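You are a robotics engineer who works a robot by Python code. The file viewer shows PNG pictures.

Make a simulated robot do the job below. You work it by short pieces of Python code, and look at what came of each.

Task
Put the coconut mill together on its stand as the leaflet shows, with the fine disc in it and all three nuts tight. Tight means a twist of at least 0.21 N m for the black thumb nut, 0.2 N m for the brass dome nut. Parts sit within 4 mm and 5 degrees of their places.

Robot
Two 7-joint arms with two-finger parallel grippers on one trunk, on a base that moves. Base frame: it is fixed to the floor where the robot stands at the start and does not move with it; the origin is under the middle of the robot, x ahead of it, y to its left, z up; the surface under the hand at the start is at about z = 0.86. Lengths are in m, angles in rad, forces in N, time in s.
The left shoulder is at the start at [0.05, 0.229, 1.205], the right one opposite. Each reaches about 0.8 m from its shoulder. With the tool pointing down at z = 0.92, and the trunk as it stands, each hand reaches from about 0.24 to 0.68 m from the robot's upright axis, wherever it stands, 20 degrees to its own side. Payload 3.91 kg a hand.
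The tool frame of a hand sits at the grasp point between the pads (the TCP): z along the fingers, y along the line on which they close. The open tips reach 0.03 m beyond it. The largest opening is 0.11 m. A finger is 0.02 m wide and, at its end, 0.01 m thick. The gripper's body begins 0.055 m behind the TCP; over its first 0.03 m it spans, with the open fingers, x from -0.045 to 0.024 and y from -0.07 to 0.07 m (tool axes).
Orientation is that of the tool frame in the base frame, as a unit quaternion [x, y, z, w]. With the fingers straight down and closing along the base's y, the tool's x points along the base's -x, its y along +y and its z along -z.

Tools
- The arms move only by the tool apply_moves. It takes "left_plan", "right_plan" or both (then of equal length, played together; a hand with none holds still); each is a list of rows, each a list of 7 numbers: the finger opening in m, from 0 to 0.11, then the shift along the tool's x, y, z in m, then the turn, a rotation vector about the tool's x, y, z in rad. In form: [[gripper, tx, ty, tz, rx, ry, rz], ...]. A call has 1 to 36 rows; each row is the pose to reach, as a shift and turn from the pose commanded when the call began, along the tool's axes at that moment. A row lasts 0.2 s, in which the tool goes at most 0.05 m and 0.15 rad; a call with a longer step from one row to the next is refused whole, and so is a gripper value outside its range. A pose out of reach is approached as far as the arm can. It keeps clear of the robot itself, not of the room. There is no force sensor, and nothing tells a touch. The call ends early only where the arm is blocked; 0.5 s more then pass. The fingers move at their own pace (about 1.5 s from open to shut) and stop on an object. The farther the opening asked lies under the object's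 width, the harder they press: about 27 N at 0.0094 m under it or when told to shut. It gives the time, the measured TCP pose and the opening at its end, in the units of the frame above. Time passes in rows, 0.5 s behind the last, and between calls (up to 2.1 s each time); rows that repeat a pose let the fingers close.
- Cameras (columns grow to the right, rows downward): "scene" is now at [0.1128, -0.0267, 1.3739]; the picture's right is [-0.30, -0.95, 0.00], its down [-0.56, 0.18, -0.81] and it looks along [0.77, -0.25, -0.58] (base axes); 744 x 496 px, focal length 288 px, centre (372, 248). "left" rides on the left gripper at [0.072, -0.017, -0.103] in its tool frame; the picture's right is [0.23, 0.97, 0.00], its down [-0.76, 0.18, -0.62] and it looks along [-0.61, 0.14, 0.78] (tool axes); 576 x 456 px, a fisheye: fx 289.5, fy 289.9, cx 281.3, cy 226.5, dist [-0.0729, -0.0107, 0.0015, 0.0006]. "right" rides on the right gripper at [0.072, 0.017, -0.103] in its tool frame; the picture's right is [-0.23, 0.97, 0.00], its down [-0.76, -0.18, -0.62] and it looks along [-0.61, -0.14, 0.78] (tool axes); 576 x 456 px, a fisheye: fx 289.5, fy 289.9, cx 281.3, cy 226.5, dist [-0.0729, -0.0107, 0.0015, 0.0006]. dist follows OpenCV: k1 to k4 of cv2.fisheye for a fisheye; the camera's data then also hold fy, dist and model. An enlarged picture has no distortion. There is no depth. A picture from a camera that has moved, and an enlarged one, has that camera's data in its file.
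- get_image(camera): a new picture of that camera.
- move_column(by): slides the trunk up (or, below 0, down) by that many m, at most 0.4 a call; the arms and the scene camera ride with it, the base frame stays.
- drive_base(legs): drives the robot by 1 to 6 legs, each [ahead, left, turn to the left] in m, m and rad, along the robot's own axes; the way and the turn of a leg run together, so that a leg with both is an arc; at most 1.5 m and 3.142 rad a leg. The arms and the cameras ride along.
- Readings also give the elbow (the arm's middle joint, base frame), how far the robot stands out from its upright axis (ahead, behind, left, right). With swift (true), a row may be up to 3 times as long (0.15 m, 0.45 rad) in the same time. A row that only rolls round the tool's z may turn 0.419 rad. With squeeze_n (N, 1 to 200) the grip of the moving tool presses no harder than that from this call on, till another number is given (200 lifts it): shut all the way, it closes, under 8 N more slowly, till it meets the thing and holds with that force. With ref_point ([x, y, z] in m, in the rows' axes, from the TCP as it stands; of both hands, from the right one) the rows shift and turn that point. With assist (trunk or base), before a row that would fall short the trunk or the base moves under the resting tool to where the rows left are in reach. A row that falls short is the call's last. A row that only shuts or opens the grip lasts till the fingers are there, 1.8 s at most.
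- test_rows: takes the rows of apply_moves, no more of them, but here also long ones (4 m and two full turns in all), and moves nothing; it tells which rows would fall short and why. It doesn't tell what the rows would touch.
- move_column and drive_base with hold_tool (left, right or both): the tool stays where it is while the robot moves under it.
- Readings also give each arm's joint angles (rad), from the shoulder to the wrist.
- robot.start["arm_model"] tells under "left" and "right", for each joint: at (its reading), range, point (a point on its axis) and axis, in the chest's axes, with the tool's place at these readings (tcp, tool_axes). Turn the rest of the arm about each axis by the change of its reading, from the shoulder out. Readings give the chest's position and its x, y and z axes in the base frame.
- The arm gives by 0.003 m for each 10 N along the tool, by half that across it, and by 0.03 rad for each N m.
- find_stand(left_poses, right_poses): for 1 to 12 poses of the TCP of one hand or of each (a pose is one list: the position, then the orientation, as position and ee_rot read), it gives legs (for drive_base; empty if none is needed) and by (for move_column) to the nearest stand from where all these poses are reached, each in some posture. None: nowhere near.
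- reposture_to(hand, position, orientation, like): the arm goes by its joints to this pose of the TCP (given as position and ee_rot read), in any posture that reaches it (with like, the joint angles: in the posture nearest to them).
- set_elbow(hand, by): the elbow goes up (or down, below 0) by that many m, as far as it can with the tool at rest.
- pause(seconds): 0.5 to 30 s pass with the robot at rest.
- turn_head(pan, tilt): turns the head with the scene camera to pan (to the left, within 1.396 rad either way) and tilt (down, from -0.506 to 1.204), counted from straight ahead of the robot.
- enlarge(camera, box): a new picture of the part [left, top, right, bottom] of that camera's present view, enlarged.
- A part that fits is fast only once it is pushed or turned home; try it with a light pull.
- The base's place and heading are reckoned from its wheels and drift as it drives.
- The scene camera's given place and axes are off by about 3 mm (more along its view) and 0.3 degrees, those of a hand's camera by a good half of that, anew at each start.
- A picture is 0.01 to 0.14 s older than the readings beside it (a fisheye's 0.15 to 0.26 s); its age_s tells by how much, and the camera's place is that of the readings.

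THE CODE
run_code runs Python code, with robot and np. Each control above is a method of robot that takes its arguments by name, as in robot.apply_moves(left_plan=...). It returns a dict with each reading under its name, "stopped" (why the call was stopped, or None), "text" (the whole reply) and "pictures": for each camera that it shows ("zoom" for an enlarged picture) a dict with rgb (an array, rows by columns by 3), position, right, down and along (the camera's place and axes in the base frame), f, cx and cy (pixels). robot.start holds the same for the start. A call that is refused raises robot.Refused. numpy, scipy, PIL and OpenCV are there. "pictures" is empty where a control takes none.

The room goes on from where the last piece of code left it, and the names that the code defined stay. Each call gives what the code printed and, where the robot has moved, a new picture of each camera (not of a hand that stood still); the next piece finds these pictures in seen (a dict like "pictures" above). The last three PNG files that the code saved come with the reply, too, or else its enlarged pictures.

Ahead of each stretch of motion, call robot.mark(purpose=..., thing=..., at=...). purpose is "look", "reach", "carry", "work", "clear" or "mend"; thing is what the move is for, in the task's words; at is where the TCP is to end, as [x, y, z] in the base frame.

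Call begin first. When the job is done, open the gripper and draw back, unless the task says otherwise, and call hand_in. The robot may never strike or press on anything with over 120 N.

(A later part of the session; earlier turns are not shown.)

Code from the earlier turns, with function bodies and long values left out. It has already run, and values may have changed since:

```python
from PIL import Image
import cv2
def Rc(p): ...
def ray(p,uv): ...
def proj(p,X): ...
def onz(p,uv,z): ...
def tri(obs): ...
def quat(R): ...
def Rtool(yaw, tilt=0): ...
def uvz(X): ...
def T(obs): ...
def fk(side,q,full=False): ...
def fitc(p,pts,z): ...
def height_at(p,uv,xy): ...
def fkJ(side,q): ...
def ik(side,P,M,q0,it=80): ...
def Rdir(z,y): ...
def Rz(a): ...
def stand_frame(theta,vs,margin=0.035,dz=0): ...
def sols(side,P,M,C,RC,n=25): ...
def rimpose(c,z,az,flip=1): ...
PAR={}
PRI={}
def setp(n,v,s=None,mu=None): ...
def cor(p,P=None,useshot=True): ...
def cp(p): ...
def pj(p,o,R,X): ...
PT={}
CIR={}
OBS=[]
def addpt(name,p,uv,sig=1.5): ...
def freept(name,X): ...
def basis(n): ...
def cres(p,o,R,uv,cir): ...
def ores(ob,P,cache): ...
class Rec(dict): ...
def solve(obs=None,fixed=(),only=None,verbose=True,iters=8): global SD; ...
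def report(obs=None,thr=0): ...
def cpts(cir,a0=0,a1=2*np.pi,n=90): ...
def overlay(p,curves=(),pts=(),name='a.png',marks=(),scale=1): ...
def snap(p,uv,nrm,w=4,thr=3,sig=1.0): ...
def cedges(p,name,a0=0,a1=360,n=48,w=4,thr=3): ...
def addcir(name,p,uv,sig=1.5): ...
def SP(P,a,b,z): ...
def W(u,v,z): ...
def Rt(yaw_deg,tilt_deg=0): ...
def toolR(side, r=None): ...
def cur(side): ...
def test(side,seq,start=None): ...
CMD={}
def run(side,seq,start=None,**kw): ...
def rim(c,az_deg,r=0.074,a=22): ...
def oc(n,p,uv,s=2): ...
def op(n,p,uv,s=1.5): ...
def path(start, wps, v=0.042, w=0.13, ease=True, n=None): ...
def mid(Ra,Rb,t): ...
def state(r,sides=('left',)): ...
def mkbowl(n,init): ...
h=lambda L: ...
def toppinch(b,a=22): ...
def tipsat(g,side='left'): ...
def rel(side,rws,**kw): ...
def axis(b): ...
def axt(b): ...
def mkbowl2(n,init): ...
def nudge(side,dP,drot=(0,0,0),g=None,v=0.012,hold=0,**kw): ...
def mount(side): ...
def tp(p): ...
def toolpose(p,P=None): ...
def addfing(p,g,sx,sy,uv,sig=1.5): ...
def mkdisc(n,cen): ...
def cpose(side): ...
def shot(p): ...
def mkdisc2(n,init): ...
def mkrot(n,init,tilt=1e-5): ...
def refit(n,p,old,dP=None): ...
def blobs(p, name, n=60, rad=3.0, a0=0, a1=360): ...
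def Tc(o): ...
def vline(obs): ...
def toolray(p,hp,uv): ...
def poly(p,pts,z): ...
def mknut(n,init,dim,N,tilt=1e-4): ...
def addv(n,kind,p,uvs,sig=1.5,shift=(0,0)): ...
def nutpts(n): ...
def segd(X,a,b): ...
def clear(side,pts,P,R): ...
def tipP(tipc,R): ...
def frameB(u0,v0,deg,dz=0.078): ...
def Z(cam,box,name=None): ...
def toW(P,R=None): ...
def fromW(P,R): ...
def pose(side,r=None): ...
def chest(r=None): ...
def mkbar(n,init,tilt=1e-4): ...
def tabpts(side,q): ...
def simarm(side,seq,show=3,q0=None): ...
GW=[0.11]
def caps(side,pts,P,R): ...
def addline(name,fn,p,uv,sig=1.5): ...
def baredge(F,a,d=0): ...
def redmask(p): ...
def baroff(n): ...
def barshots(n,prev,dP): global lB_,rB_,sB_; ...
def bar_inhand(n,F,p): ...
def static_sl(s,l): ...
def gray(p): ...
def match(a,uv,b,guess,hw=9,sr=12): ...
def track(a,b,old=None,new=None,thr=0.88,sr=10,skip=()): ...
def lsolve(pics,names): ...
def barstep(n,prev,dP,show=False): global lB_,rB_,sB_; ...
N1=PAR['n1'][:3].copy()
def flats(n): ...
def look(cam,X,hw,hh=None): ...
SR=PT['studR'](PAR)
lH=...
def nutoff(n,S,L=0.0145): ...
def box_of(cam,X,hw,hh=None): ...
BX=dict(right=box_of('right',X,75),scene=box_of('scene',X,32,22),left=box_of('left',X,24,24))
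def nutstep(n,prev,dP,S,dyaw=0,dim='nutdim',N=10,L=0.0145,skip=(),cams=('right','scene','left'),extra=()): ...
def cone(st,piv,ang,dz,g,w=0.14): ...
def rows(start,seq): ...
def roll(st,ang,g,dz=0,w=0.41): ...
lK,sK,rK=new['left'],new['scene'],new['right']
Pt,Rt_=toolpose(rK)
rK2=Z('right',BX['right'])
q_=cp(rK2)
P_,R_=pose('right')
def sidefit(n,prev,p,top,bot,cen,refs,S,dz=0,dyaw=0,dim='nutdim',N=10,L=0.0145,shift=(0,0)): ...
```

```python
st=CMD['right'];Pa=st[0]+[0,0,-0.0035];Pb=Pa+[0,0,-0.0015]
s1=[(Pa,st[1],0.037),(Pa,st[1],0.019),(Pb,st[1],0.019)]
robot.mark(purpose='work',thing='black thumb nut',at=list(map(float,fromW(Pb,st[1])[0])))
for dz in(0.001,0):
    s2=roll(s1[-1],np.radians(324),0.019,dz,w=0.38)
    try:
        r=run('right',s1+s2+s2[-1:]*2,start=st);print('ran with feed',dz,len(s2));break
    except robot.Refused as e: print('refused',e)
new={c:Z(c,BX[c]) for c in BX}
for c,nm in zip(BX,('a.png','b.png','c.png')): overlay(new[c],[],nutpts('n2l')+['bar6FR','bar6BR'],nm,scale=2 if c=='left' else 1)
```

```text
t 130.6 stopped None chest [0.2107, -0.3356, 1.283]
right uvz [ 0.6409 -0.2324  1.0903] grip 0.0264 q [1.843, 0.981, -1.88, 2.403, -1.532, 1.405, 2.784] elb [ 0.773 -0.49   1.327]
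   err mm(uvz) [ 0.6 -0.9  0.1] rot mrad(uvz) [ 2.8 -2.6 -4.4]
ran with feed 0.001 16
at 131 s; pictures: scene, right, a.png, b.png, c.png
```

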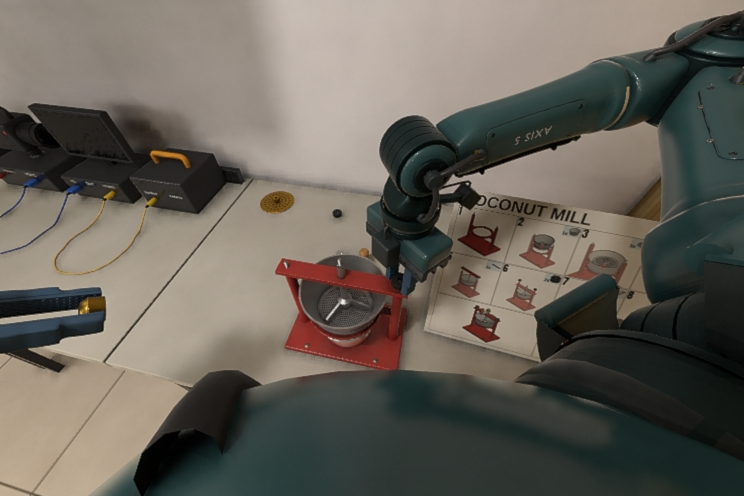

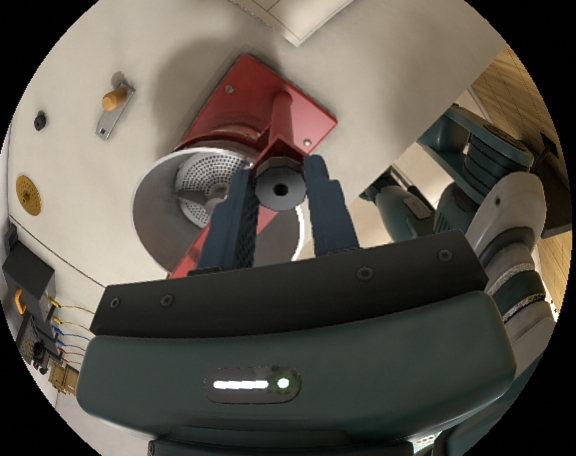

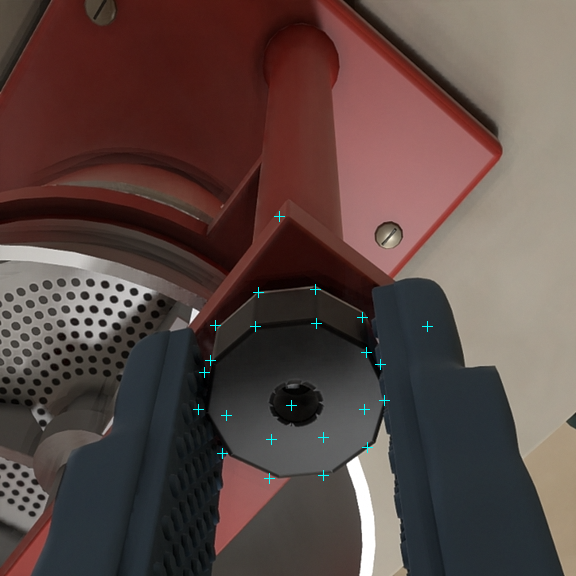

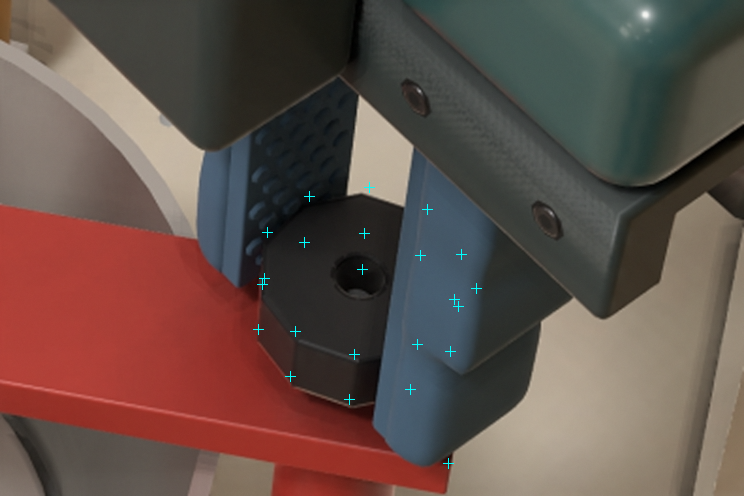

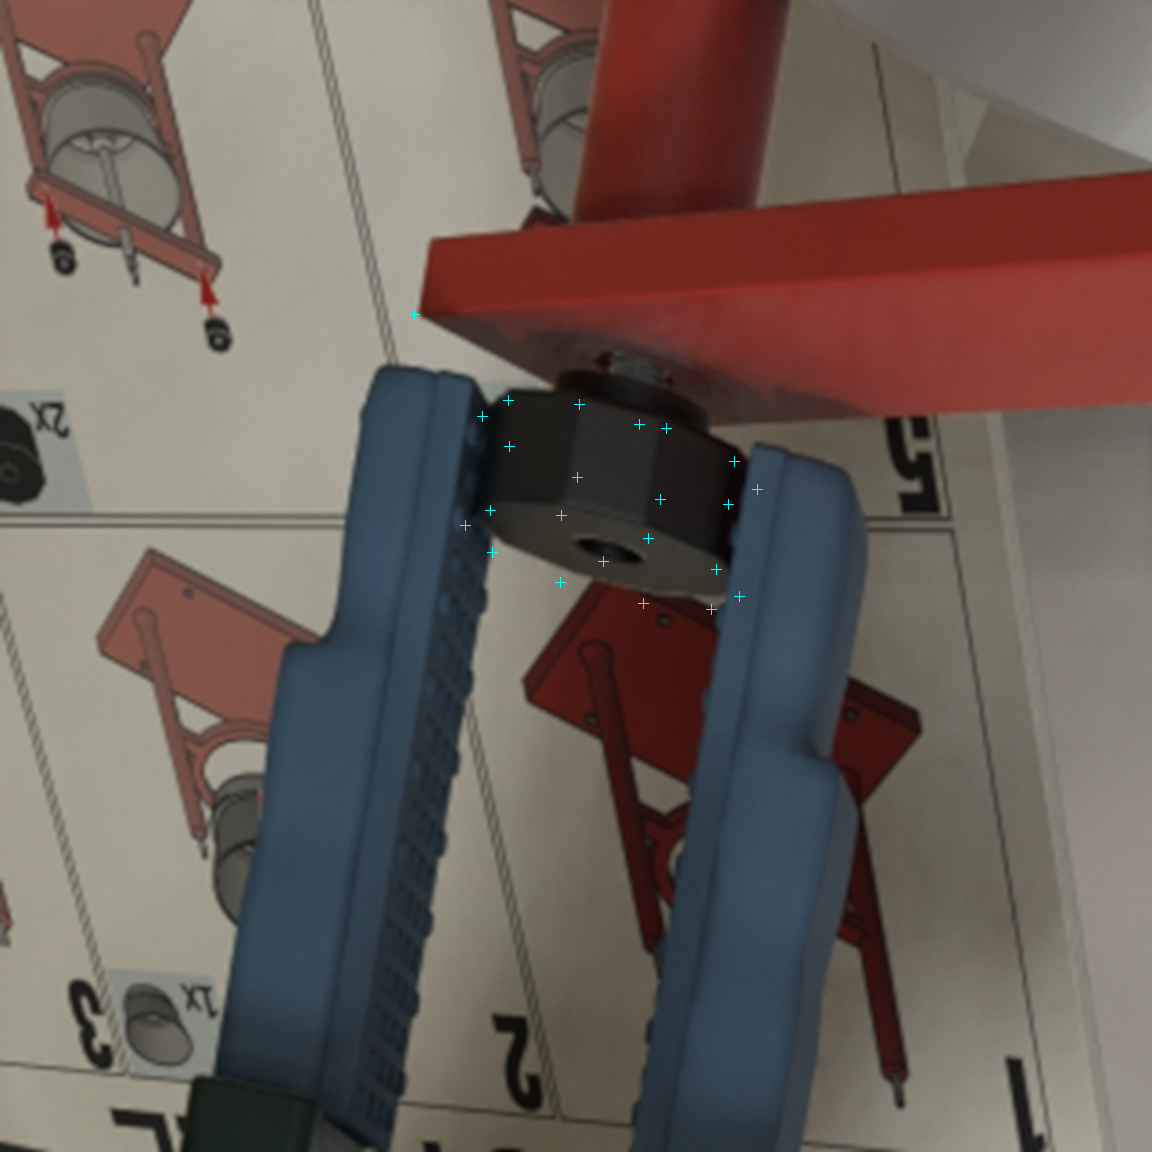

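```python
def cycle(back,fwd,gop,gcl,dz_back=0.0005,dz=0.0009,side='right',hold=2):
    st=CMD[side];s=[(st[0],st[1],gop)];s+=roll(s[-1],-np.radians(back),gop,-dz_back,w=0.385);s+=[(s[-1][0],s[-1][1],gcl)];s+=roll(s[-1],np.radians(fwd),gcl,dz,w=0.385)
    s+=s[-1:]*min(hold,36-len(s));t=robot.test_rows(**{side+'_plan':rows(st,s)}) if False else None
    robot.mark(purpose='work',thing=THING,at=list(map(float,fromW(*s[-1][:2])[0])))
    return run(side,s,start=st)
THING='black thumb nut'
st=CMD['right'];t=test('right',roll(st,np.radians(8.5),0.019),start=st)
L0=new['left']
def height(p0,p1,ref,feat,hw=12):
    m0,s0=match(p0,ref,p1,ref,hw=14,sr=14);m1,s1=match(p0,feat,p1,np.array(feat)+(m0-ref),hw=hw,sr=14)
    return (m1-feat)-(m0-ref),round(float(s0),2),round(float(s1),2)
r=cycle(324,332 if 'every' in t['text'] else 324,0.037,0.019)
new={c:Z(c,BX[c]) for c in BX};print(height(L0,new['left'],h((420,314)),h((609,550))))
for c,nm in zip(BX,('a.png','b.png','c.png')): overlay(new[c],[],[],nm)
```

```text
2 rows: every row is in reach
t 138.8 stopped None chest [0.2119, -0.3358, 1.2801]
right uvz [ 0.6409 -0.2328  1.088 ] grip 0.0271 q [1.874, 0.97, -1.909, 2.402, -1.52, 1.393, 2.923] elb [ 0.772 -0.488  1.332]
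   err mm(uvz) [ 0.6 -1.4 -1.8] rot mrad(uvz) [-2.3 -1.5 -3.8]
(array([ 0.542 , -2.7586]), 0.95, 0.99)
at 139 s; pictures: scene, right, a.png, b.png, c.png
```

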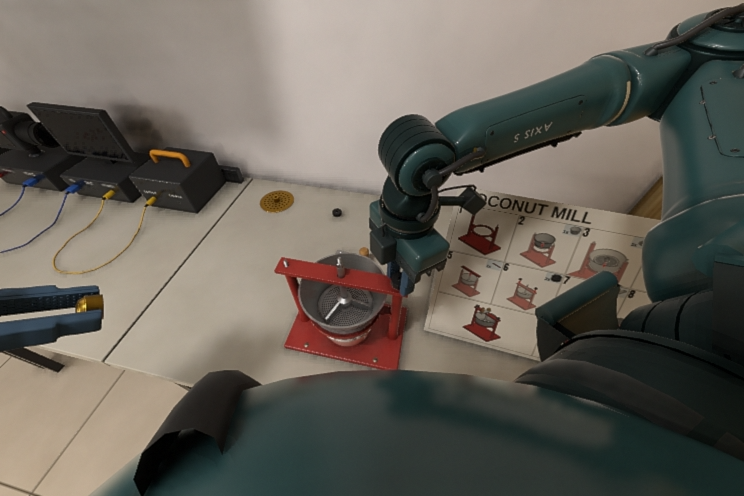

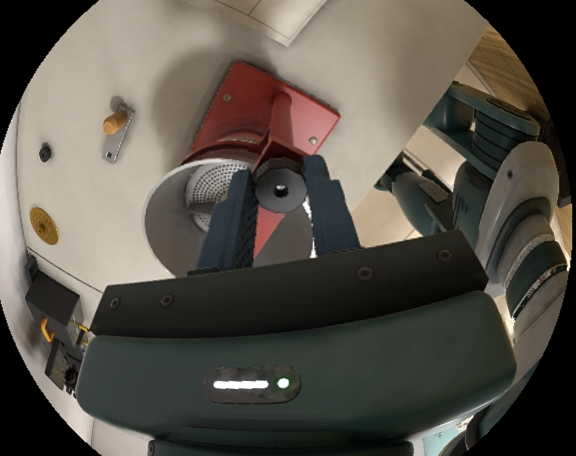

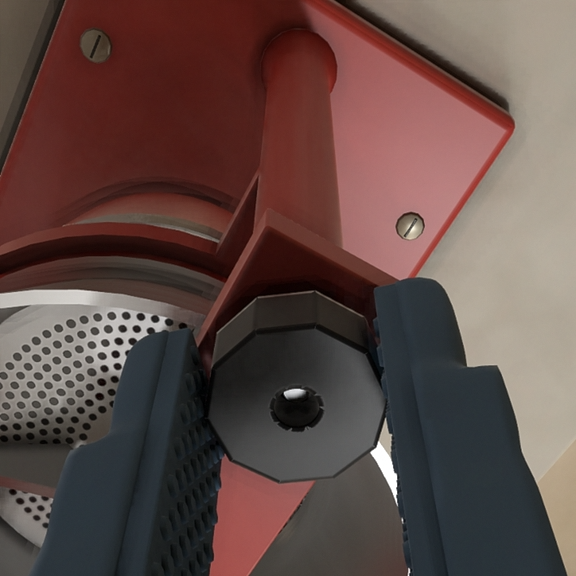

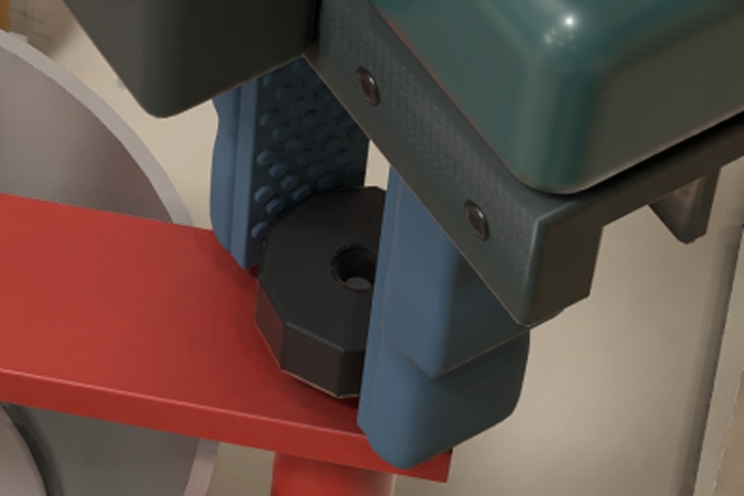

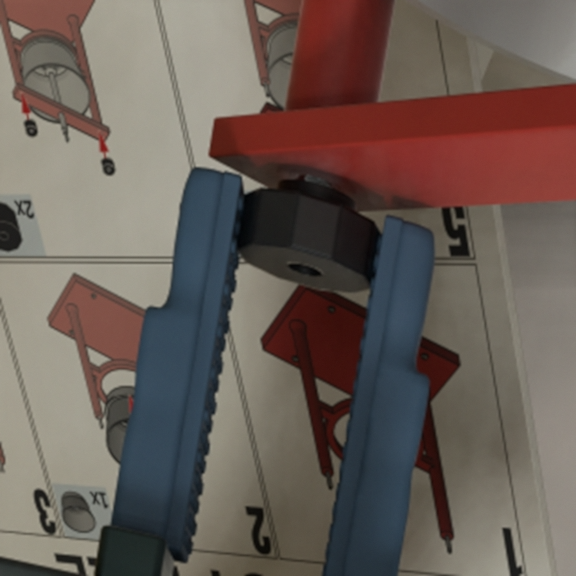

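```python
def nutz(p,p0,hole,refs,S,L=0.0145):
    # height of the nut's underside over the stud's tip, from the side camera, tied to the bar's corners
    q=cp(p);ms={k:match(p0,uv,p,uv,hw=14,sr=16)[0] for k,uv in refs.items()}
    off=np.mean([ms[k]-proj(q,PT[k](PAR)) for k in refs],0);k0=list(refs)[0]
    m,s=match(p0,hole,p,hole+ms[k0]-refs[k0]+[1,-6],hw=12,sr=16)
    zs=np.linspace(-0.016,0,161);e=[np.linalg.norm(proj(q,S+[0,0,z+L])+off-m) for z in zs];i=np.argmin(e)
    return round(zs[i]*1000,1),round(e[i],1),round(float(s),2)
RF=dict(bar6FR=h((420,314)),bar6FRb=h((432,240)));HO=h((609,550))
print('before',nutz(L0,L0,HO,RF,SR),nutz(new['left'],L0,HO,RF,SR))
r=cycle(332,324,0.037,0.020)
new={c:Z(c,BX[c]) for c in BX};print(nutz(new['left'],L0,HO,RF,SR))
for c,nm in zip(BX,('a.png','b.png','c.png')): overlay(new[c],[],[],nm)
```

```text
before (np.float64(-7.8), np.float64(1.0), 1.0) (np.float64(-8.6), np.float64(1.2), 0.99)
t 147.2 stopped None chest [0.2118, -0.3359, 1.2832]
right uvz [ 0.6415 -0.2327  1.0872] grip 0.0261 q [1.845, 0.981, -1.894, 2.405, -1.541, 1.396, 2.782] elb [ 0.769 -0.489  1.33 ]
   err mm(uvz) [ 1.2 -1.2 -2.2] rot mrad(uvz) [ 4.4 -1.5 -0.3]
(np.float64(-9.5), np.float64(1.6), 0.98)
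at 147 s; pictures: scene, right, a.png, b.png, c.png
```

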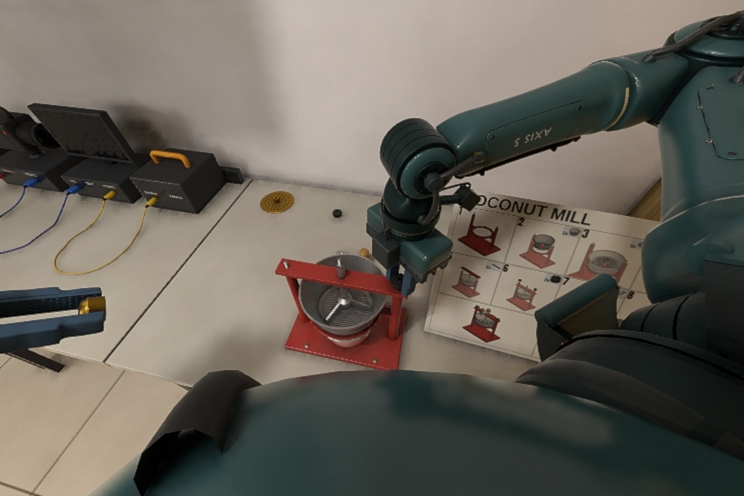

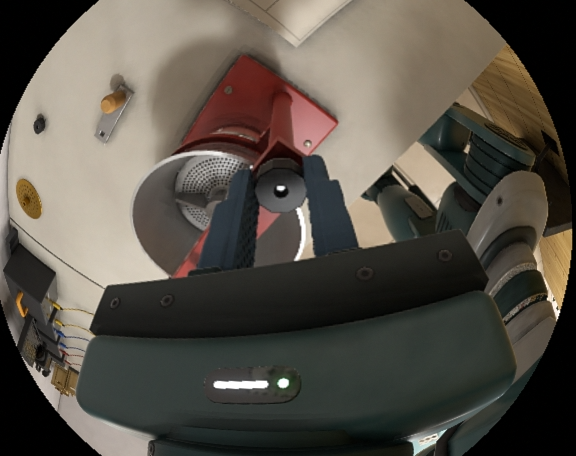

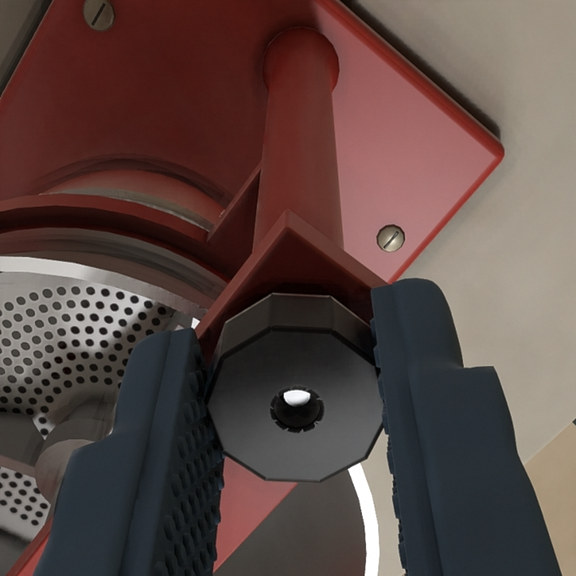

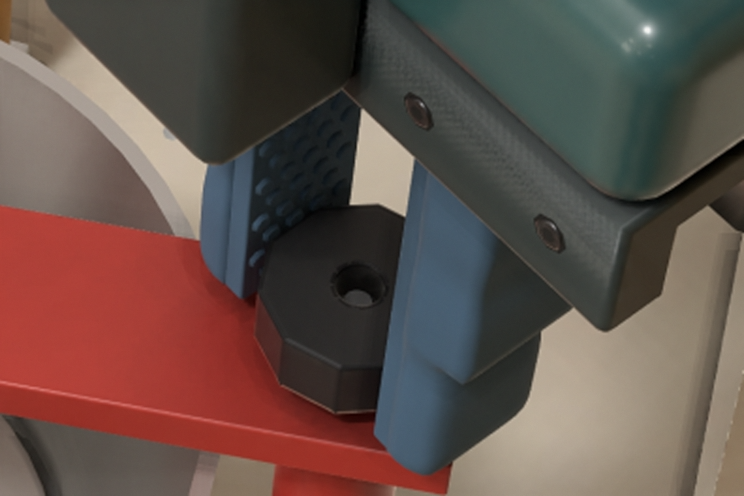

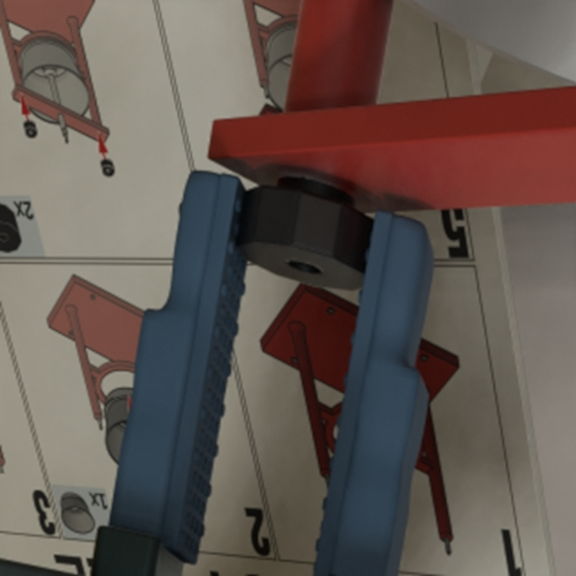

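```python
zp=-9.5
for k in range(2):
    r=cycle(324,324,0.037,0.020,dz_back=0.0006)
    new={c:Z(c,BX[c]) for c in BX};z_=nutz(new['left'],L0,HO,RF,SR);print(z_)
    if r['stopped'] or z_[0]>zp-0.6: break
    zp=z_[0]
for c,nm in zip(BX,('a.png','b.png','c.png')): overlay(new[c],[],[],nm)
```

```text
t 155.6 stopped None chest [0.2116, -0.3367, 1.2842]
right uvz [ 0.6419 -0.2326  1.0878] grip 0.0255 q [1.845, 0.977, -1.901, 2.403, -1.545, 1.393, 2.784] elb [ 0.77  -0.487  1.328]
   err mm(uvz) [ 1.6 -1.1 -1.4] rot mrad(uvz) [ 1.9 -2.2 -2.3]
(np.float64(-10.3), np.float64(0.3), 0.99)
t 164.0 stopped None chest [0.2115, -0.3355, 1.2826]
right uvz [ 0.6415 -0.2324  1.0869] grip 0.027 q [1.838, 0.981, -1.887, 2.409, -1.548, 1.4, 2.786] elb [ 0.771 -0.489  1.324]
   err mm(uvz) [ 1.2 -1.  -2. ] rot mrad(uvz) [ 5.  -6.7  2.4]
(np.float64(-10.7), np.float64(1.8), 0.99)
at 164 s; pictures: scene, a.png, b.png, c.png
```

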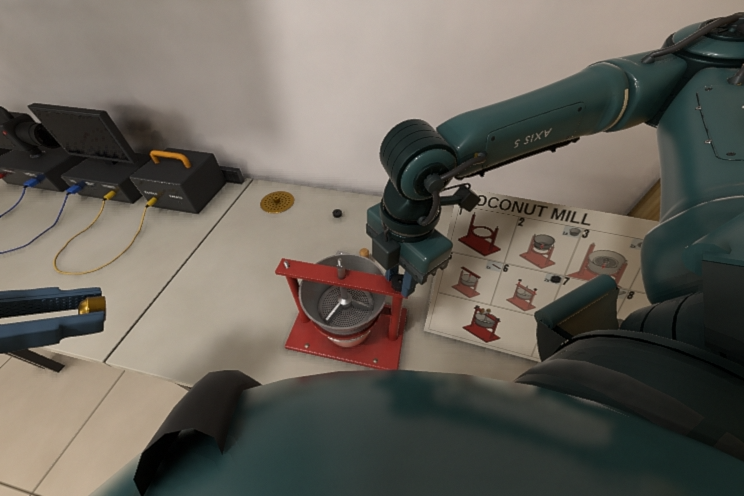

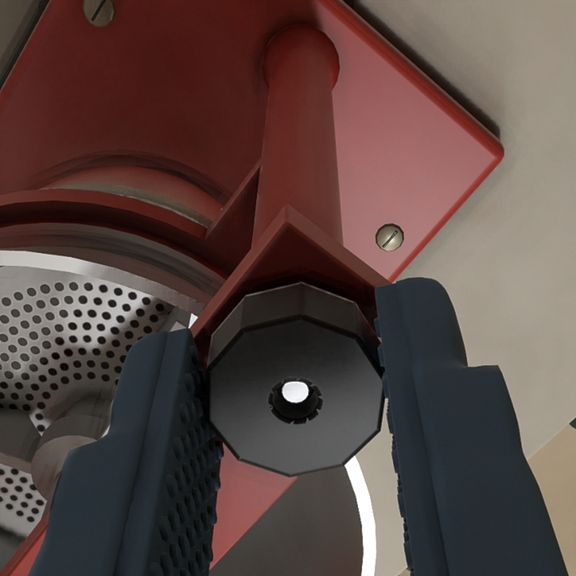

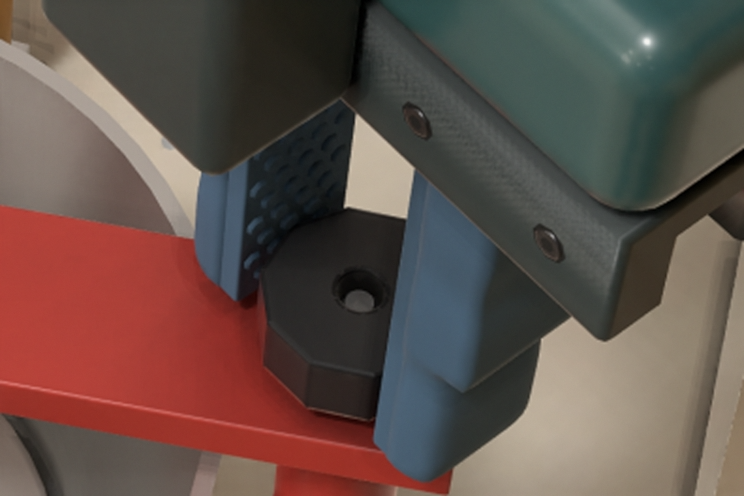

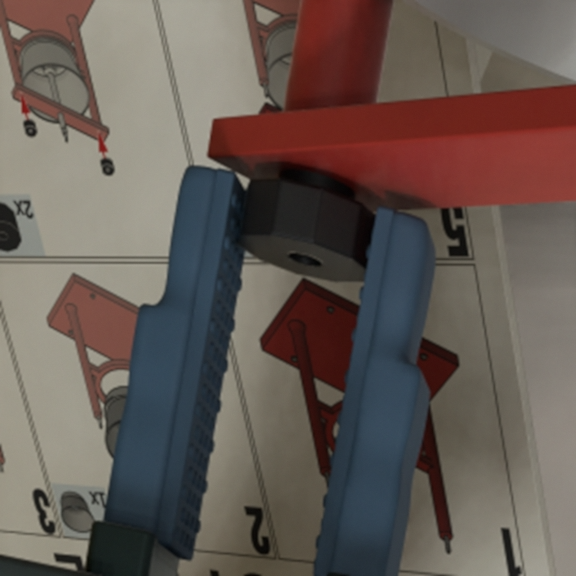

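```python
setp('collar',[0.008,0.0145])
for n in('n2h','n2i','n2j','n2k','n2l'):
    CIR[n+'col']=lambda P,n=n:(PT[n+'c'](P)-P['collar'][1]*axt(P[n]),P['collar'][0],axt(P[n]))
def crop(p,box,name,k=4,gam=0.6):
    a=p['rgb'][box[1]:box[3],box[0]:box[2]].astype(float)/255;a=np.clip(a/np.percentile(a,99),0,1)**gam
    Image.fromarray((a*255).astype(np.uint8)).resize(((box[2]-box[0])*k,(box[3]-box[1])*k),Image.LANCZOS).save(name)
crop(lH,(220,260,400,420),'a.png',5);crop(new['left'],(220,130,400,290),'b.png',5);crop(L0,(220,140,400,300),'c.png',5)
```

```text
at 164 s; pictures: a.png, b.png, c.png
```

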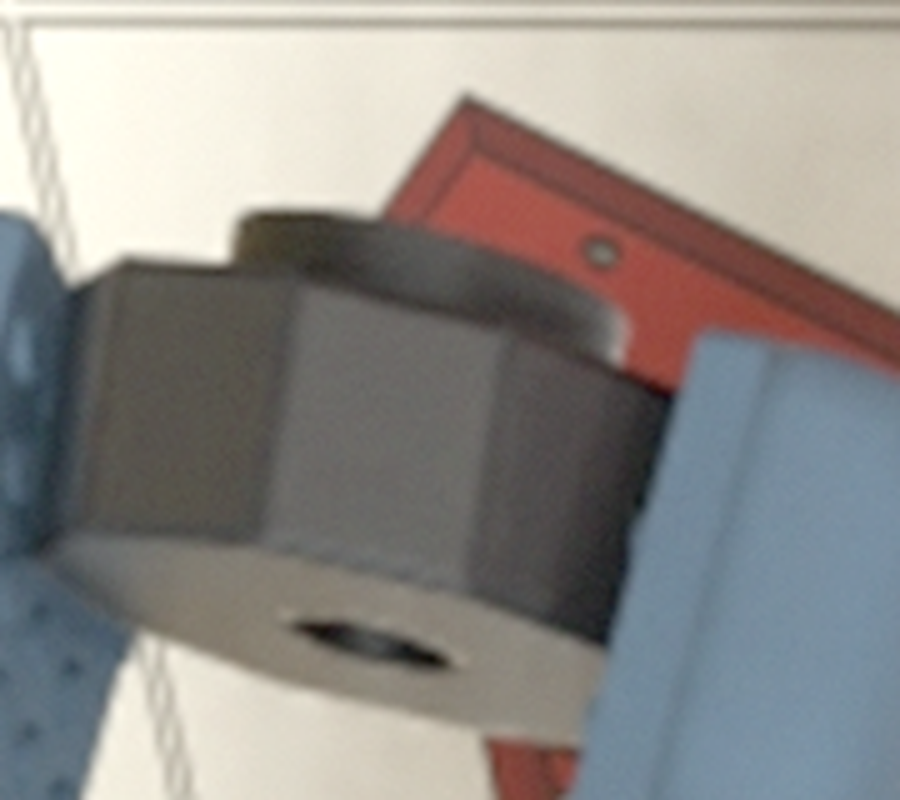

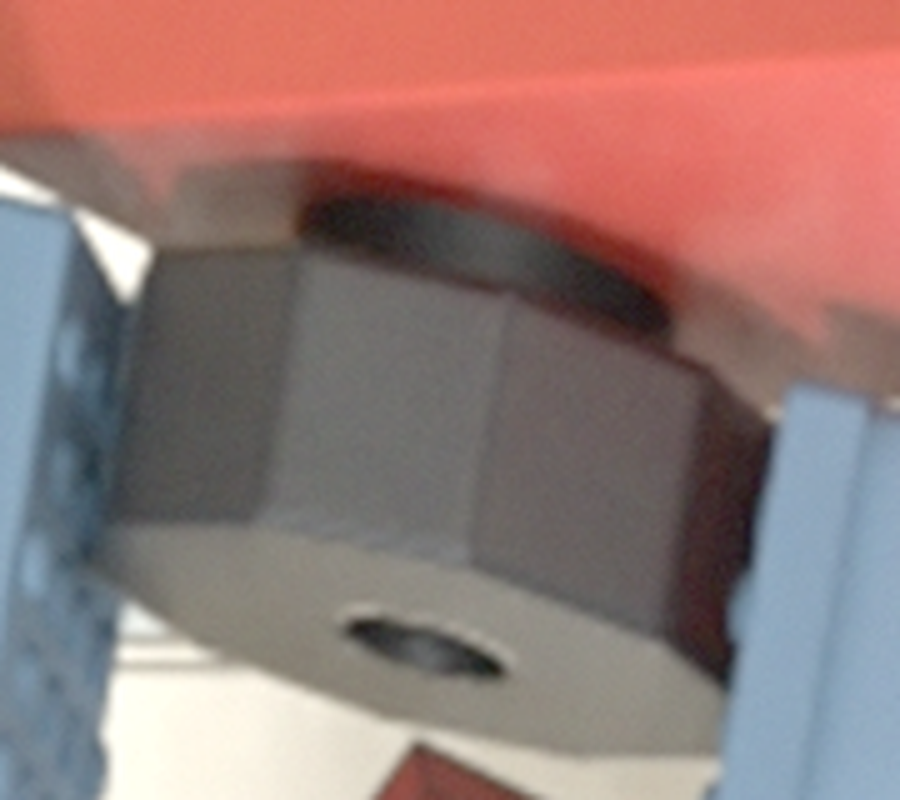

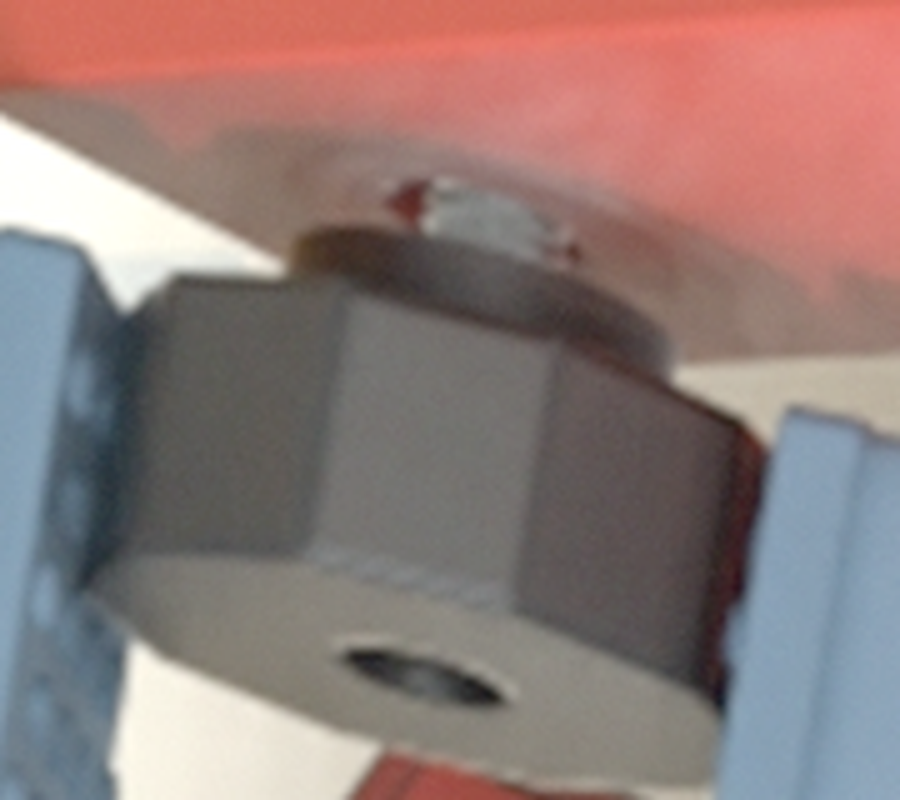

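```python
cr=lambda L,o,k=5:(np.array(L,float)+0.5)/k-0.5+o
addcir('n2hcol',lH,cr([(238,222),(290,208),(350,213),(420,227),(500,254),(570,285),(615,312),(629,334)],(220,260)),1)
solve([o for o in OBS if o[1]=='n2hcol'],only=lambda n:n=='collar')
print('seat would read',(PT['bar6R'](PAR)[2]-SR[2]+PAR['collar'][1]-0.0145)*1000)
lZ=new['left'];ms={k:match(L0,uv,lZ,uv,hw=14,sr=16)[0] for k,uv in RF.items()}
for k in ms: addpt(k,lZ,ms[k])
setp('seat',[1.052]);CIR['seat']=lambda P:(np.r_[SR[:2],P['seat'][0]],P['collar'][0],np.array([0,0,1.]))
addcir('seat',lZ,cr([(303,212),(350,194),(420,197),(500,218),(580,252),(640,288),(670,315)],(220,130)),1)
solve([o for o in OBS if o[2] is lZ],only=lambda n:n in('seat',shot(lZ)));print('bar top at the hole',PT['bar6R'](PAR)[2])
```

```text
cost 1.5
collar [0.008  0.0148] +- [0.2 0.1]
seat would read -11.71021106555452
cost 6.4
seat [1.0528] +- [0.2]
bar top at the hole 1.0518659209558339
at 164 s; pictures: none, as the robot has not moved
```

```python
def shots(side,boxes): return [Z(side,b) for b,z in boxes]
def egomotion(A,B,boxes,side='right'):
    P_,R_=pose(side);J=[];r_=[]
    for a,b,(bx,z) in zip(A,B,boxes):
        ga,gb=[cv2.GaussianBlur(cv2.cvtColor(x['rgb'],cv2.COLOR_RGB2GRAY).astype(np.float32),(0,0),1.2) for x in(a,b)]
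        gb=(gb-gb.mean())/gb.std()*ga.std()+ga.mean();ga,gb=[np.clip(g,0,255).astype(np.uint8) for g in(ga,gb)]
        f=cv2.goodFeaturesToTrack(ga,40,0.05,14,blockSize=9)
        if f is None: continue
        f2,ok,_=cv2.calcOpticalFlowPyrLK(ga,gb,f,None,winSize=(31,31),maxLevel=3);q=cp(a)
        for u,v_,o in zip(f[:,0],f2[:,0],ok[:,0]):
            if not o or u.min()<20 or u.max()>555: continue
            X=onz(q,u,z);u0=proj(q,X);Jk=[]
            for e in np.eye(3): Jk.append((proj(q,X-1e-4*e)-u0)/1e-4)
            for e in np.eye(3): Jk.append((proj(q,X-1e-4*np.cross(e,X-P_))-u0)/1e-4)
            J.append(np.array(Jk).T);r_.append(v_-u)
    J=np.vstack(J);r_=np.concatenate(r_);w=np.ones(len(r_))
    for it in range(8):
        x=np.linalg.lstsq(J*w[:,None],r_*w,rcond=None)[0];e=r_-J@x;w=1/np.sqrt(1+(e/(2.0 if it<3 else 0.4))**2)
    sd=np.sqrt(np.diag(np.linalg.inv((J*w[:,None]).T@(J*w[:,None]))))*np.median(np.abs(e))*1.5
    print('n',len(r_)//2,'shift mm',(uvz(x[:3])*1000).round(2),'turn mrad',(uvz(x[3:])*1000).round(2),'sd',(sd*1000).round(2),'res',np.median(np.abs(e)).round(2));return x
EB=[([200,50,270,120],0.865),([290,90,350,150],0.865),([85,75,150,145],0.87),([10,105,60,220],0.865),([165,165,225,215],0.96),([240,0,340,55],0.88)]
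A_=shots('right',EB)
st=CMD['right'];robot.mark(purpose='clear',thing='black thumb nut',at=list(map(float,fromW(*st[:2])[0])))
r=rel('right',[[0.037,0,0,0,0,0,0]]*2)
B_=shots('right',EB);x=egomotion(A_,B_,EB);print('twist N m',-x[5]/0.03)
new={c:Z(c,BX[c]) for c in BX};print(nutz(new['left'],L0,HO,RF,SR))
for c,nm in zip(BX,('a.png','b.png','c.png')): overlay(new[c],[],[],nm)
```

```text
t 164.8 stopped None chest [0.2113, -0.3358, 1.2826]
right uvz [ 0.6414 -0.2323  1.0878] grip 0.0367 q [1.836, 0.986, -1.885, 2.405, -1.539, 1.398, 2.777] elb [ 0.771 -0.49   1.326]
   err mm(uvz) [ 1.1 -0.9 -1. ] rot mrad(uvz) [4.6 3.4 0.4]
n 111 shift mm [ 0.39 -1.05  0.  ] turn mrad [ 0.07  7.52 -9.61] sd [0.01 0.02 0.01 0.11 0.06 0.05] res 0.14
twist N m 0.32047009470643417
(np.float64(-10.7), np.float64(2.3), 0.99)
at 165 s; pictures: scene, right, a.png, b.png, c.png
```

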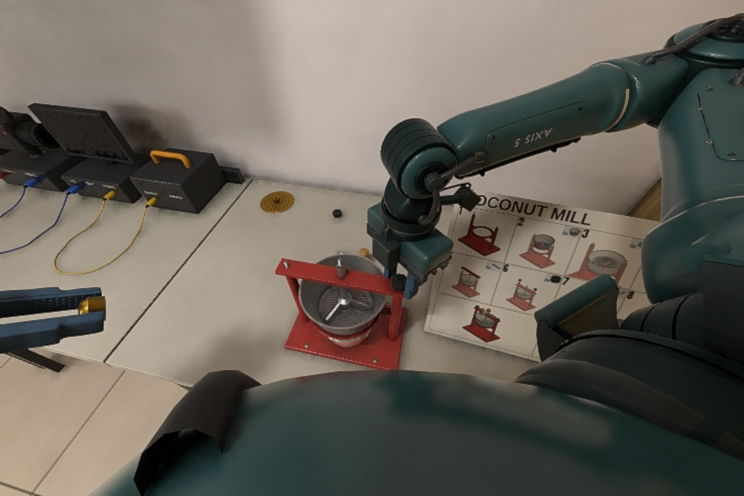

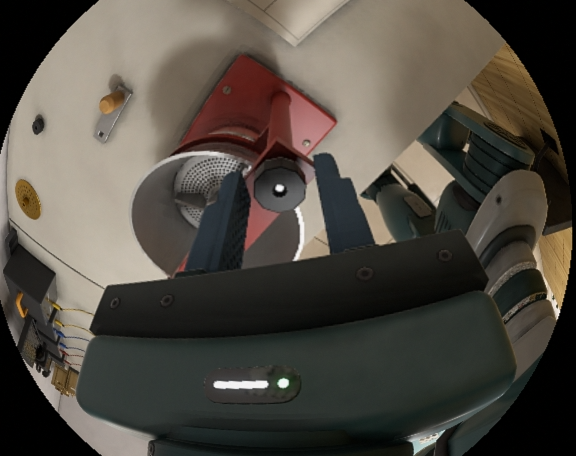

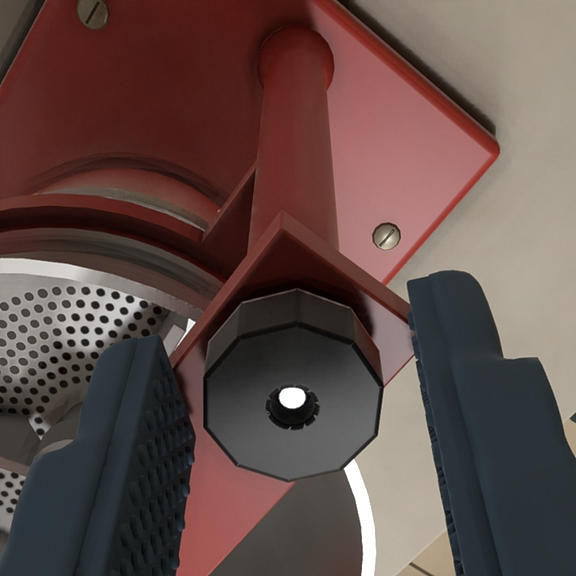

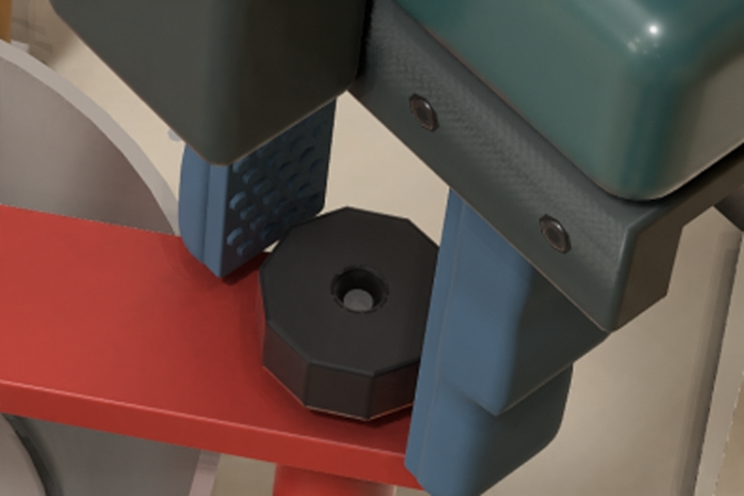

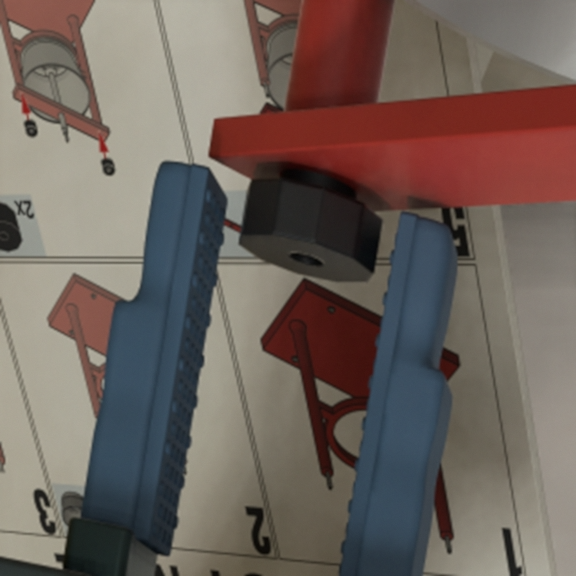

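```python
rK=new['right']
mknut('n2m',np.r_[SR[:2],SR[2]-0.0107+0.0145,0,0,PAR['n2l'][5]+np.radians(10)],'nutdim',10,0.01);PRI['n2m'][1][:3]=0.0003
addv('n2m','t',rK,[(297,323),(352,343),(382,388),(377,438),(343,471),(290,481),(237,463),(206,422),(207,371),(243,334)]);addpt('n2mc',rK,(292,405))
lsolve((rK,),['n2m']);report([o for o in OBS if o[2] is rK],2);fl=flats('n2m');print(fl)
Pt,Rt_=toolpose(rK);off=uvz(PT['n2mc'](PAR)-Pt);print('nut from tcp',off)
def yawof(R): y=uvz(R[:,1]);return np.degrees(np.arctan2(y[1],y[0]))
st=CMD['right'];back=(fl[0]-yawof(st[1]))%36;print('back',back)
if back<12: back+=36
Pc=st[0]+W(-0.0004,0.001,0);Rc_=st[1]@Rz(-np.radians(back))
s=path((st[0],st[1],0.037),[(Pc,Rc_,0.037)],w=0.14,ease=False);s+=[s[-1],(Pc,Rc_,0.016)]+[(Pc,Rc_@Rz(a),0.016) for a in np.radians([4,8,12,16,20,20,20])]
robot.mark(purpose='work',thing='black thumb nut',at=list(map(float,fromW(Pc,Rc_)[0])))
S0=new['scene'];r=run('right',s,start=st)
new={c:Z(c,BX[c]) for c in BX};print(nutz(new['left'],L0,HO,RF,SR))
for c,nm in zip(BX,('a.png','b.png','c.png')): overlay(new[c],[],[k for k in nutpts('n2m') if 't' in k],nm)
```

```text
p n2mt3 right 974 n 2 rms px 2.02 [ 2.8 -0.6]
p n2mt9 right 974 n 2 rms px 2.61 [-3.5 -1.2]
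p n2mt8 right 974 n 2 rms px 2.06 [-2.7 -1.1]
p n2mt5 right 974 n 2 rms px 2.80 [-0.6  3.9]
[ 32.9  68.9 104.9 140.9 176.9]
nut from tcp [-0.0011  0.0018 -0.0213]
back 18.900000000000034
t 167.7 stopped None chest [0.2117, -0.3361, 1.28]
right uvz [ 0.64   -0.2309  1.0869] grip 0.025 q [1.854, 0.974, -1.892, 2.405, -1.532, 1.398, 2.786] elb [ 0.773 -0.485  1.327]
   err mm(uvz) [ 0.1 -0.4 -1.9] rot mrad(uvz) [ 2.8 -3.9 19.9]
(np.float64(-10.6), np.float64(1.1), 0.99)
at 168 s; pictures: scene, right, a.png, b.png, c.png
```

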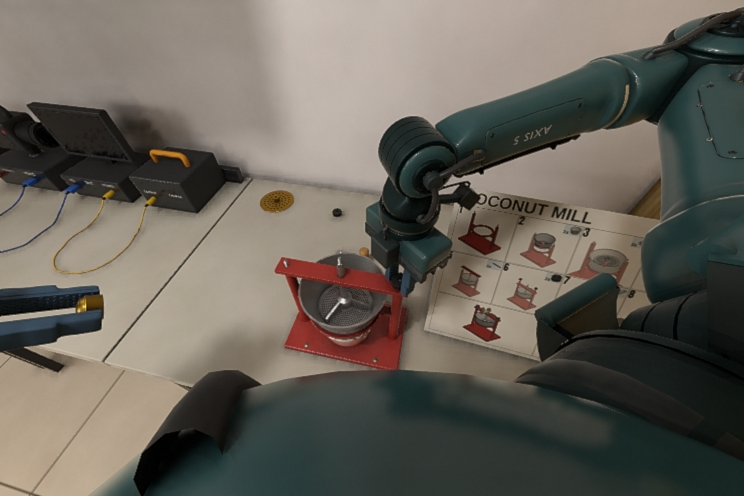

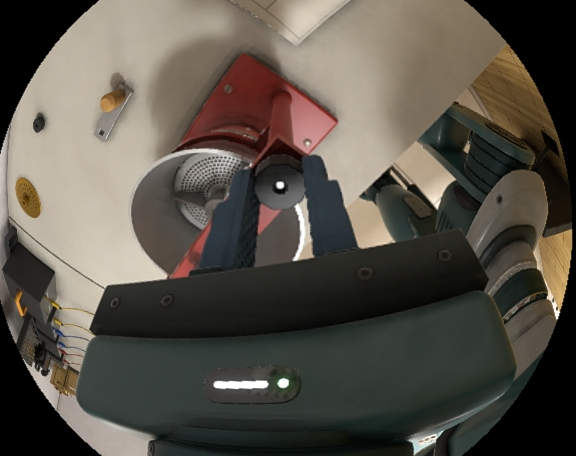

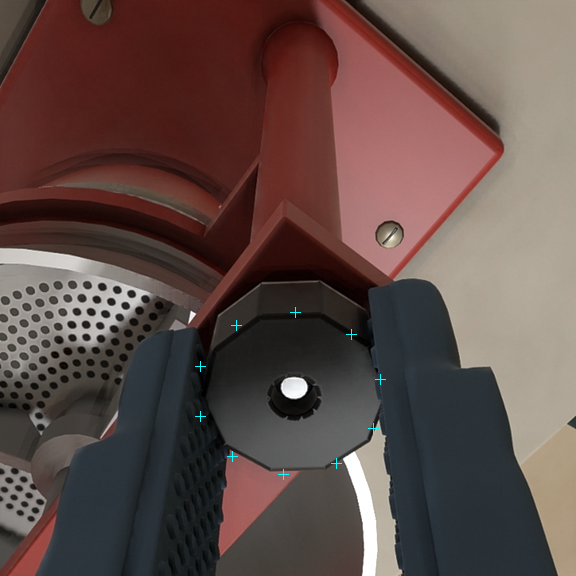

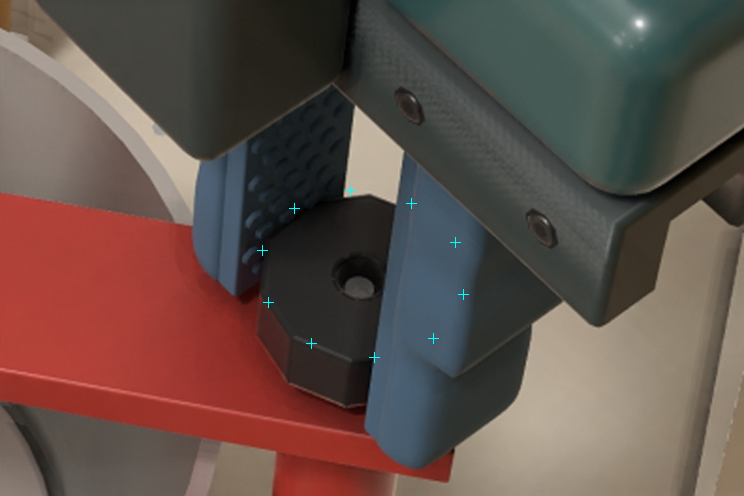

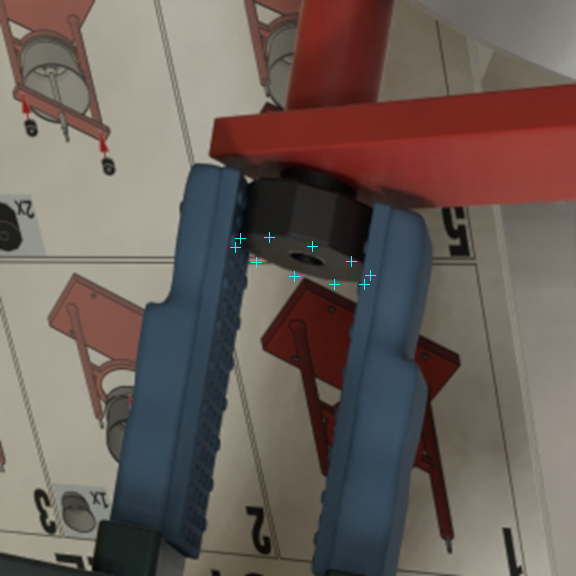

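```python
A_=shots('right',EB)
print(flats('n1'),uvz(PAR['n1'][:3]))
st=CMD['right'];GW[0]=0.045
y0=yawof(st[1])-90-360;print('yaw now',y0)
for yaw,tilt in[(-135,-20),(-135,-25),(-135,-30),(-153,-25),(-117,-25),(-153,-30)]:
    Rg=Rt(yaw,tilt);Pg=N1+[0,0,-0.004]-Rg[:,2]*0.025
    up=st[0]+[0,0,0.045];pre=Pg-Rg[:,2]*0.07
    seq=path((up,st[1],0.045),[(W(0.70,-0.19,1.16),mid(st[1],Rg,0.3),0.045),(W(0.83,-0.11,1.10),mid(st[1],Rg,0.7),0.045),(pre,Rg,0.045),(Pg,Rg,0.045)])
    print(yaw,tilt,len(seq));simarm('right',seq,show=5)
```

```text
[ 26.8  62.8  98.8 134.8 170.8] [ 0.9754 -0.0149  0.8741]
yaw now -581.1
-135 -20 17
0 [ 0.646 -0.226  1.141] [ 1.97  0.97 -1.8   2.37 -1.35  1.49  2.7 ] elb [ 0.76 -0.5   1.35] cam 0.155 f1 0.043 0.277 
5 [ 0.742 -0.163  1.149] [ 1.92  0.87 -1.79  2.04 -1.52  1.5   1.9 ] elb [ 0.77 -0.47  1.35] f1 0.121 f-1 0.1 0.268 
10 [ 0.88  -0.082  1.059] [ 1.68  0.68 -1.86  1.46 -1.69  1.17  1.02] elb [ 0.78 -0.4   1.3 ] fore 0.112 body 0.151 0.139 
15 [ 0.967 -0.024  0.906] [ 1.27  0.2  -1.74  0.38 -1.5   0.87  0.1 ] elb [ 0.72 -0.27  1.19] fore 0.061 upper 0.088 0.063 
16 [ 0.969 -0.021  0.894] [ 1.23  0.08 -1.69  0.13 -1.45  0.87 -0.06] elb [ 0.7  -0.24  1.17] fore 0.085 upper 0.064 0.062 ERR 0.002
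-135 -25 17
0 [ 0.646 -0.226  1.141] [ 1.97  0.97 -1.8   2.37 -1.35  1.49  2.71] elb [ 0.76 -0.5   1.35] cam 0.155 f1 0.043 0.277 
5 [ 0.741 -0.164  1.15 ] [ 1.93  0.87 -1.8   2.08 -1.55  1.49  1.94] elb [ 0.77 -0.47  1.35] f1 0.121 f-1 0.1 0.271 
10 [ 0.875 -0.085  1.06 ] [ 1.69  0.72 -1.88  1.56 -1.78  1.12  1.12] elb [ 0.78 -0.42  1.3 ] fore 0.11 body 0.142 0.151 
15 [ 0.965 -0.026  0.904] [ 1.29  0.33 -1.81  0.64 -1.6   0.74  0.3 ] elb [ 0.74 -0.31  1.19] fore 0.036 upper 0.11 0.073 
16 [ 0.968 -0.022  0.893] [ 1.26  0.27 -1.79  0.52 -1.56  0.73  0.22] elb [ 0.73 -0.29  1.18] fore 0.043 upper 0.093 0.07 
-135 -30 17
0 [ 0.646 -0.226  1.141] [ 1.97  0.97 -1.8   2.37 -1.36  1.5   2.71] elb [ 0.76 -0.5   1.35] cam 0.156 f1 0.043 0.277 
5 [ 0.74  -0.165  1.151] [ 1.94  0.87 -1.81  2.11 -1.59  1.49  1.98] elb [ 0.77 -0.47  1.35] f1 0.122 f-1 0.1 0.272 
10 [ 0.871 -0.088  1.06 ] [ 1.71  0.75 -1.91  1.64 -1.88  1.08  1.22] elb [ 0.78 -0.43  1.31] fore 0.107 body 0.134 0.163 
15 [ 0.963 -0.028  0.903] [ 1.31  0.39 -1.89  0.79 -1.71  0.62  0.48] elb [ 0.75 -0.32  1.2 ] fore 0.024 fore 0.118 0.084 
16 [ 0.967 -0.024  0.892] [ 1.28  0.35 -1.86  0.69 -1.66  0.61  0.4 ] elb [ 0.75 -0.31  1.19] fore 0.027 upper 0.11 0.08 
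-153 -25 15
0 [ 0.648 -0.225  1.142] [ 1.98  0.96 -1.8   2.36 -1.35  1.5   2.71] elb [ 0.76 -0.5   1.35] cam 0.156 f1 0.044 0.277 
5 [ 0.783 -0.139  1.13 ] [ 1.88  0.8  -1.84  1.91 -1.64  1.45  1.86] elb [ 0.77 -0.45  1.35] body 0.119 f1 0.104 0.238 
10 [ 0.915 -0.049  0.999] [ 1.56  0.51 -1.93  1.23 -1.84  1.02  1.17] elb [ 0.77 -0.35  1.27] fore 0.083 wrist 0.141 0.119 
14 [ 0.966 -0.02   0.893] [ 1.27  0.2  -1.86  0.49 -1.7   0.79  0.68] elb [ 0.72 -0.27  1.18] upper 0.062 upper 0.086 0.073 
-117 -25 19
0 [ 0.645 -0.227  1.14 ] [ 1.97  0.97 -1.8   2.37 -1.35  1.49  2.71] elb [ 0.76 -0.5   1.35] cam 0.155 f1 0.042 0.277 
5 [ 0.717 -0.179  1.158] [ 1.95  0.92 -1.77  2.16 -1.5   1.5   1.98] elb [ 0.77 -0.49  1.35] f1 0.125 f-1 0.081 0.274 
10 [ 0.828 -0.111  1.101] [ 1.77  0.83 -1.83  1.78 -1.71  1.21  1.14] elb [ 0.78 -0.45  1.32] body 0.107 f-1 0.116 0.191 
15 [ 0.955 -0.053  0.962] [ 1.4   0.56 -1.78  0.97 -1.52  0.81  0.03] elb [ 0.77 -0.37  1.23] fore 0.034 body 0.151 0.078 
18 [ 0.971 -0.024  0.893] [ 1.22  0.23 -1.66  0.34 -1.36  0.78 -0.39] elb [ 0.73 -0.28  1.17] fore 0.043 upper 0.081 0.062 
-153 -30 15
0 [ 0.648 -0.225  1.142] [ 1.98  0.96 -1.8   2.36 -1.35  1.5   2.71] elb [ 0.76 -0.5   1.35] cam 0.156 f1 0.044 0.277 
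5 [ 0.781 -0.141  1.131] [ 1.89  0.8  -1.86  1.95 -1.68  1.46  1.91] elb [ 0.77 -0.45  1.35] body 0.12 f1 0.104 0.247 
10 [ 0.908 -0.053  0.996] [ 1.58  0.55 -1.97  1.34 -1.97  0.98  1.32] elb [ 0.77 -0.36  1.27] fore 0.079 wrist 0.122 0.137 
14 [ 0.964 -0.021  0.892] [ 1.3   0.27 -1.94  0.66 -1.84  0.7   0.9 ] elb [ 0.74 -0.29  1.19] fore 0.05 fore 0.096 0.085
at 168 s; pictures: 403_zoom.png, 404_zoom.png, 405_zoom.png
```

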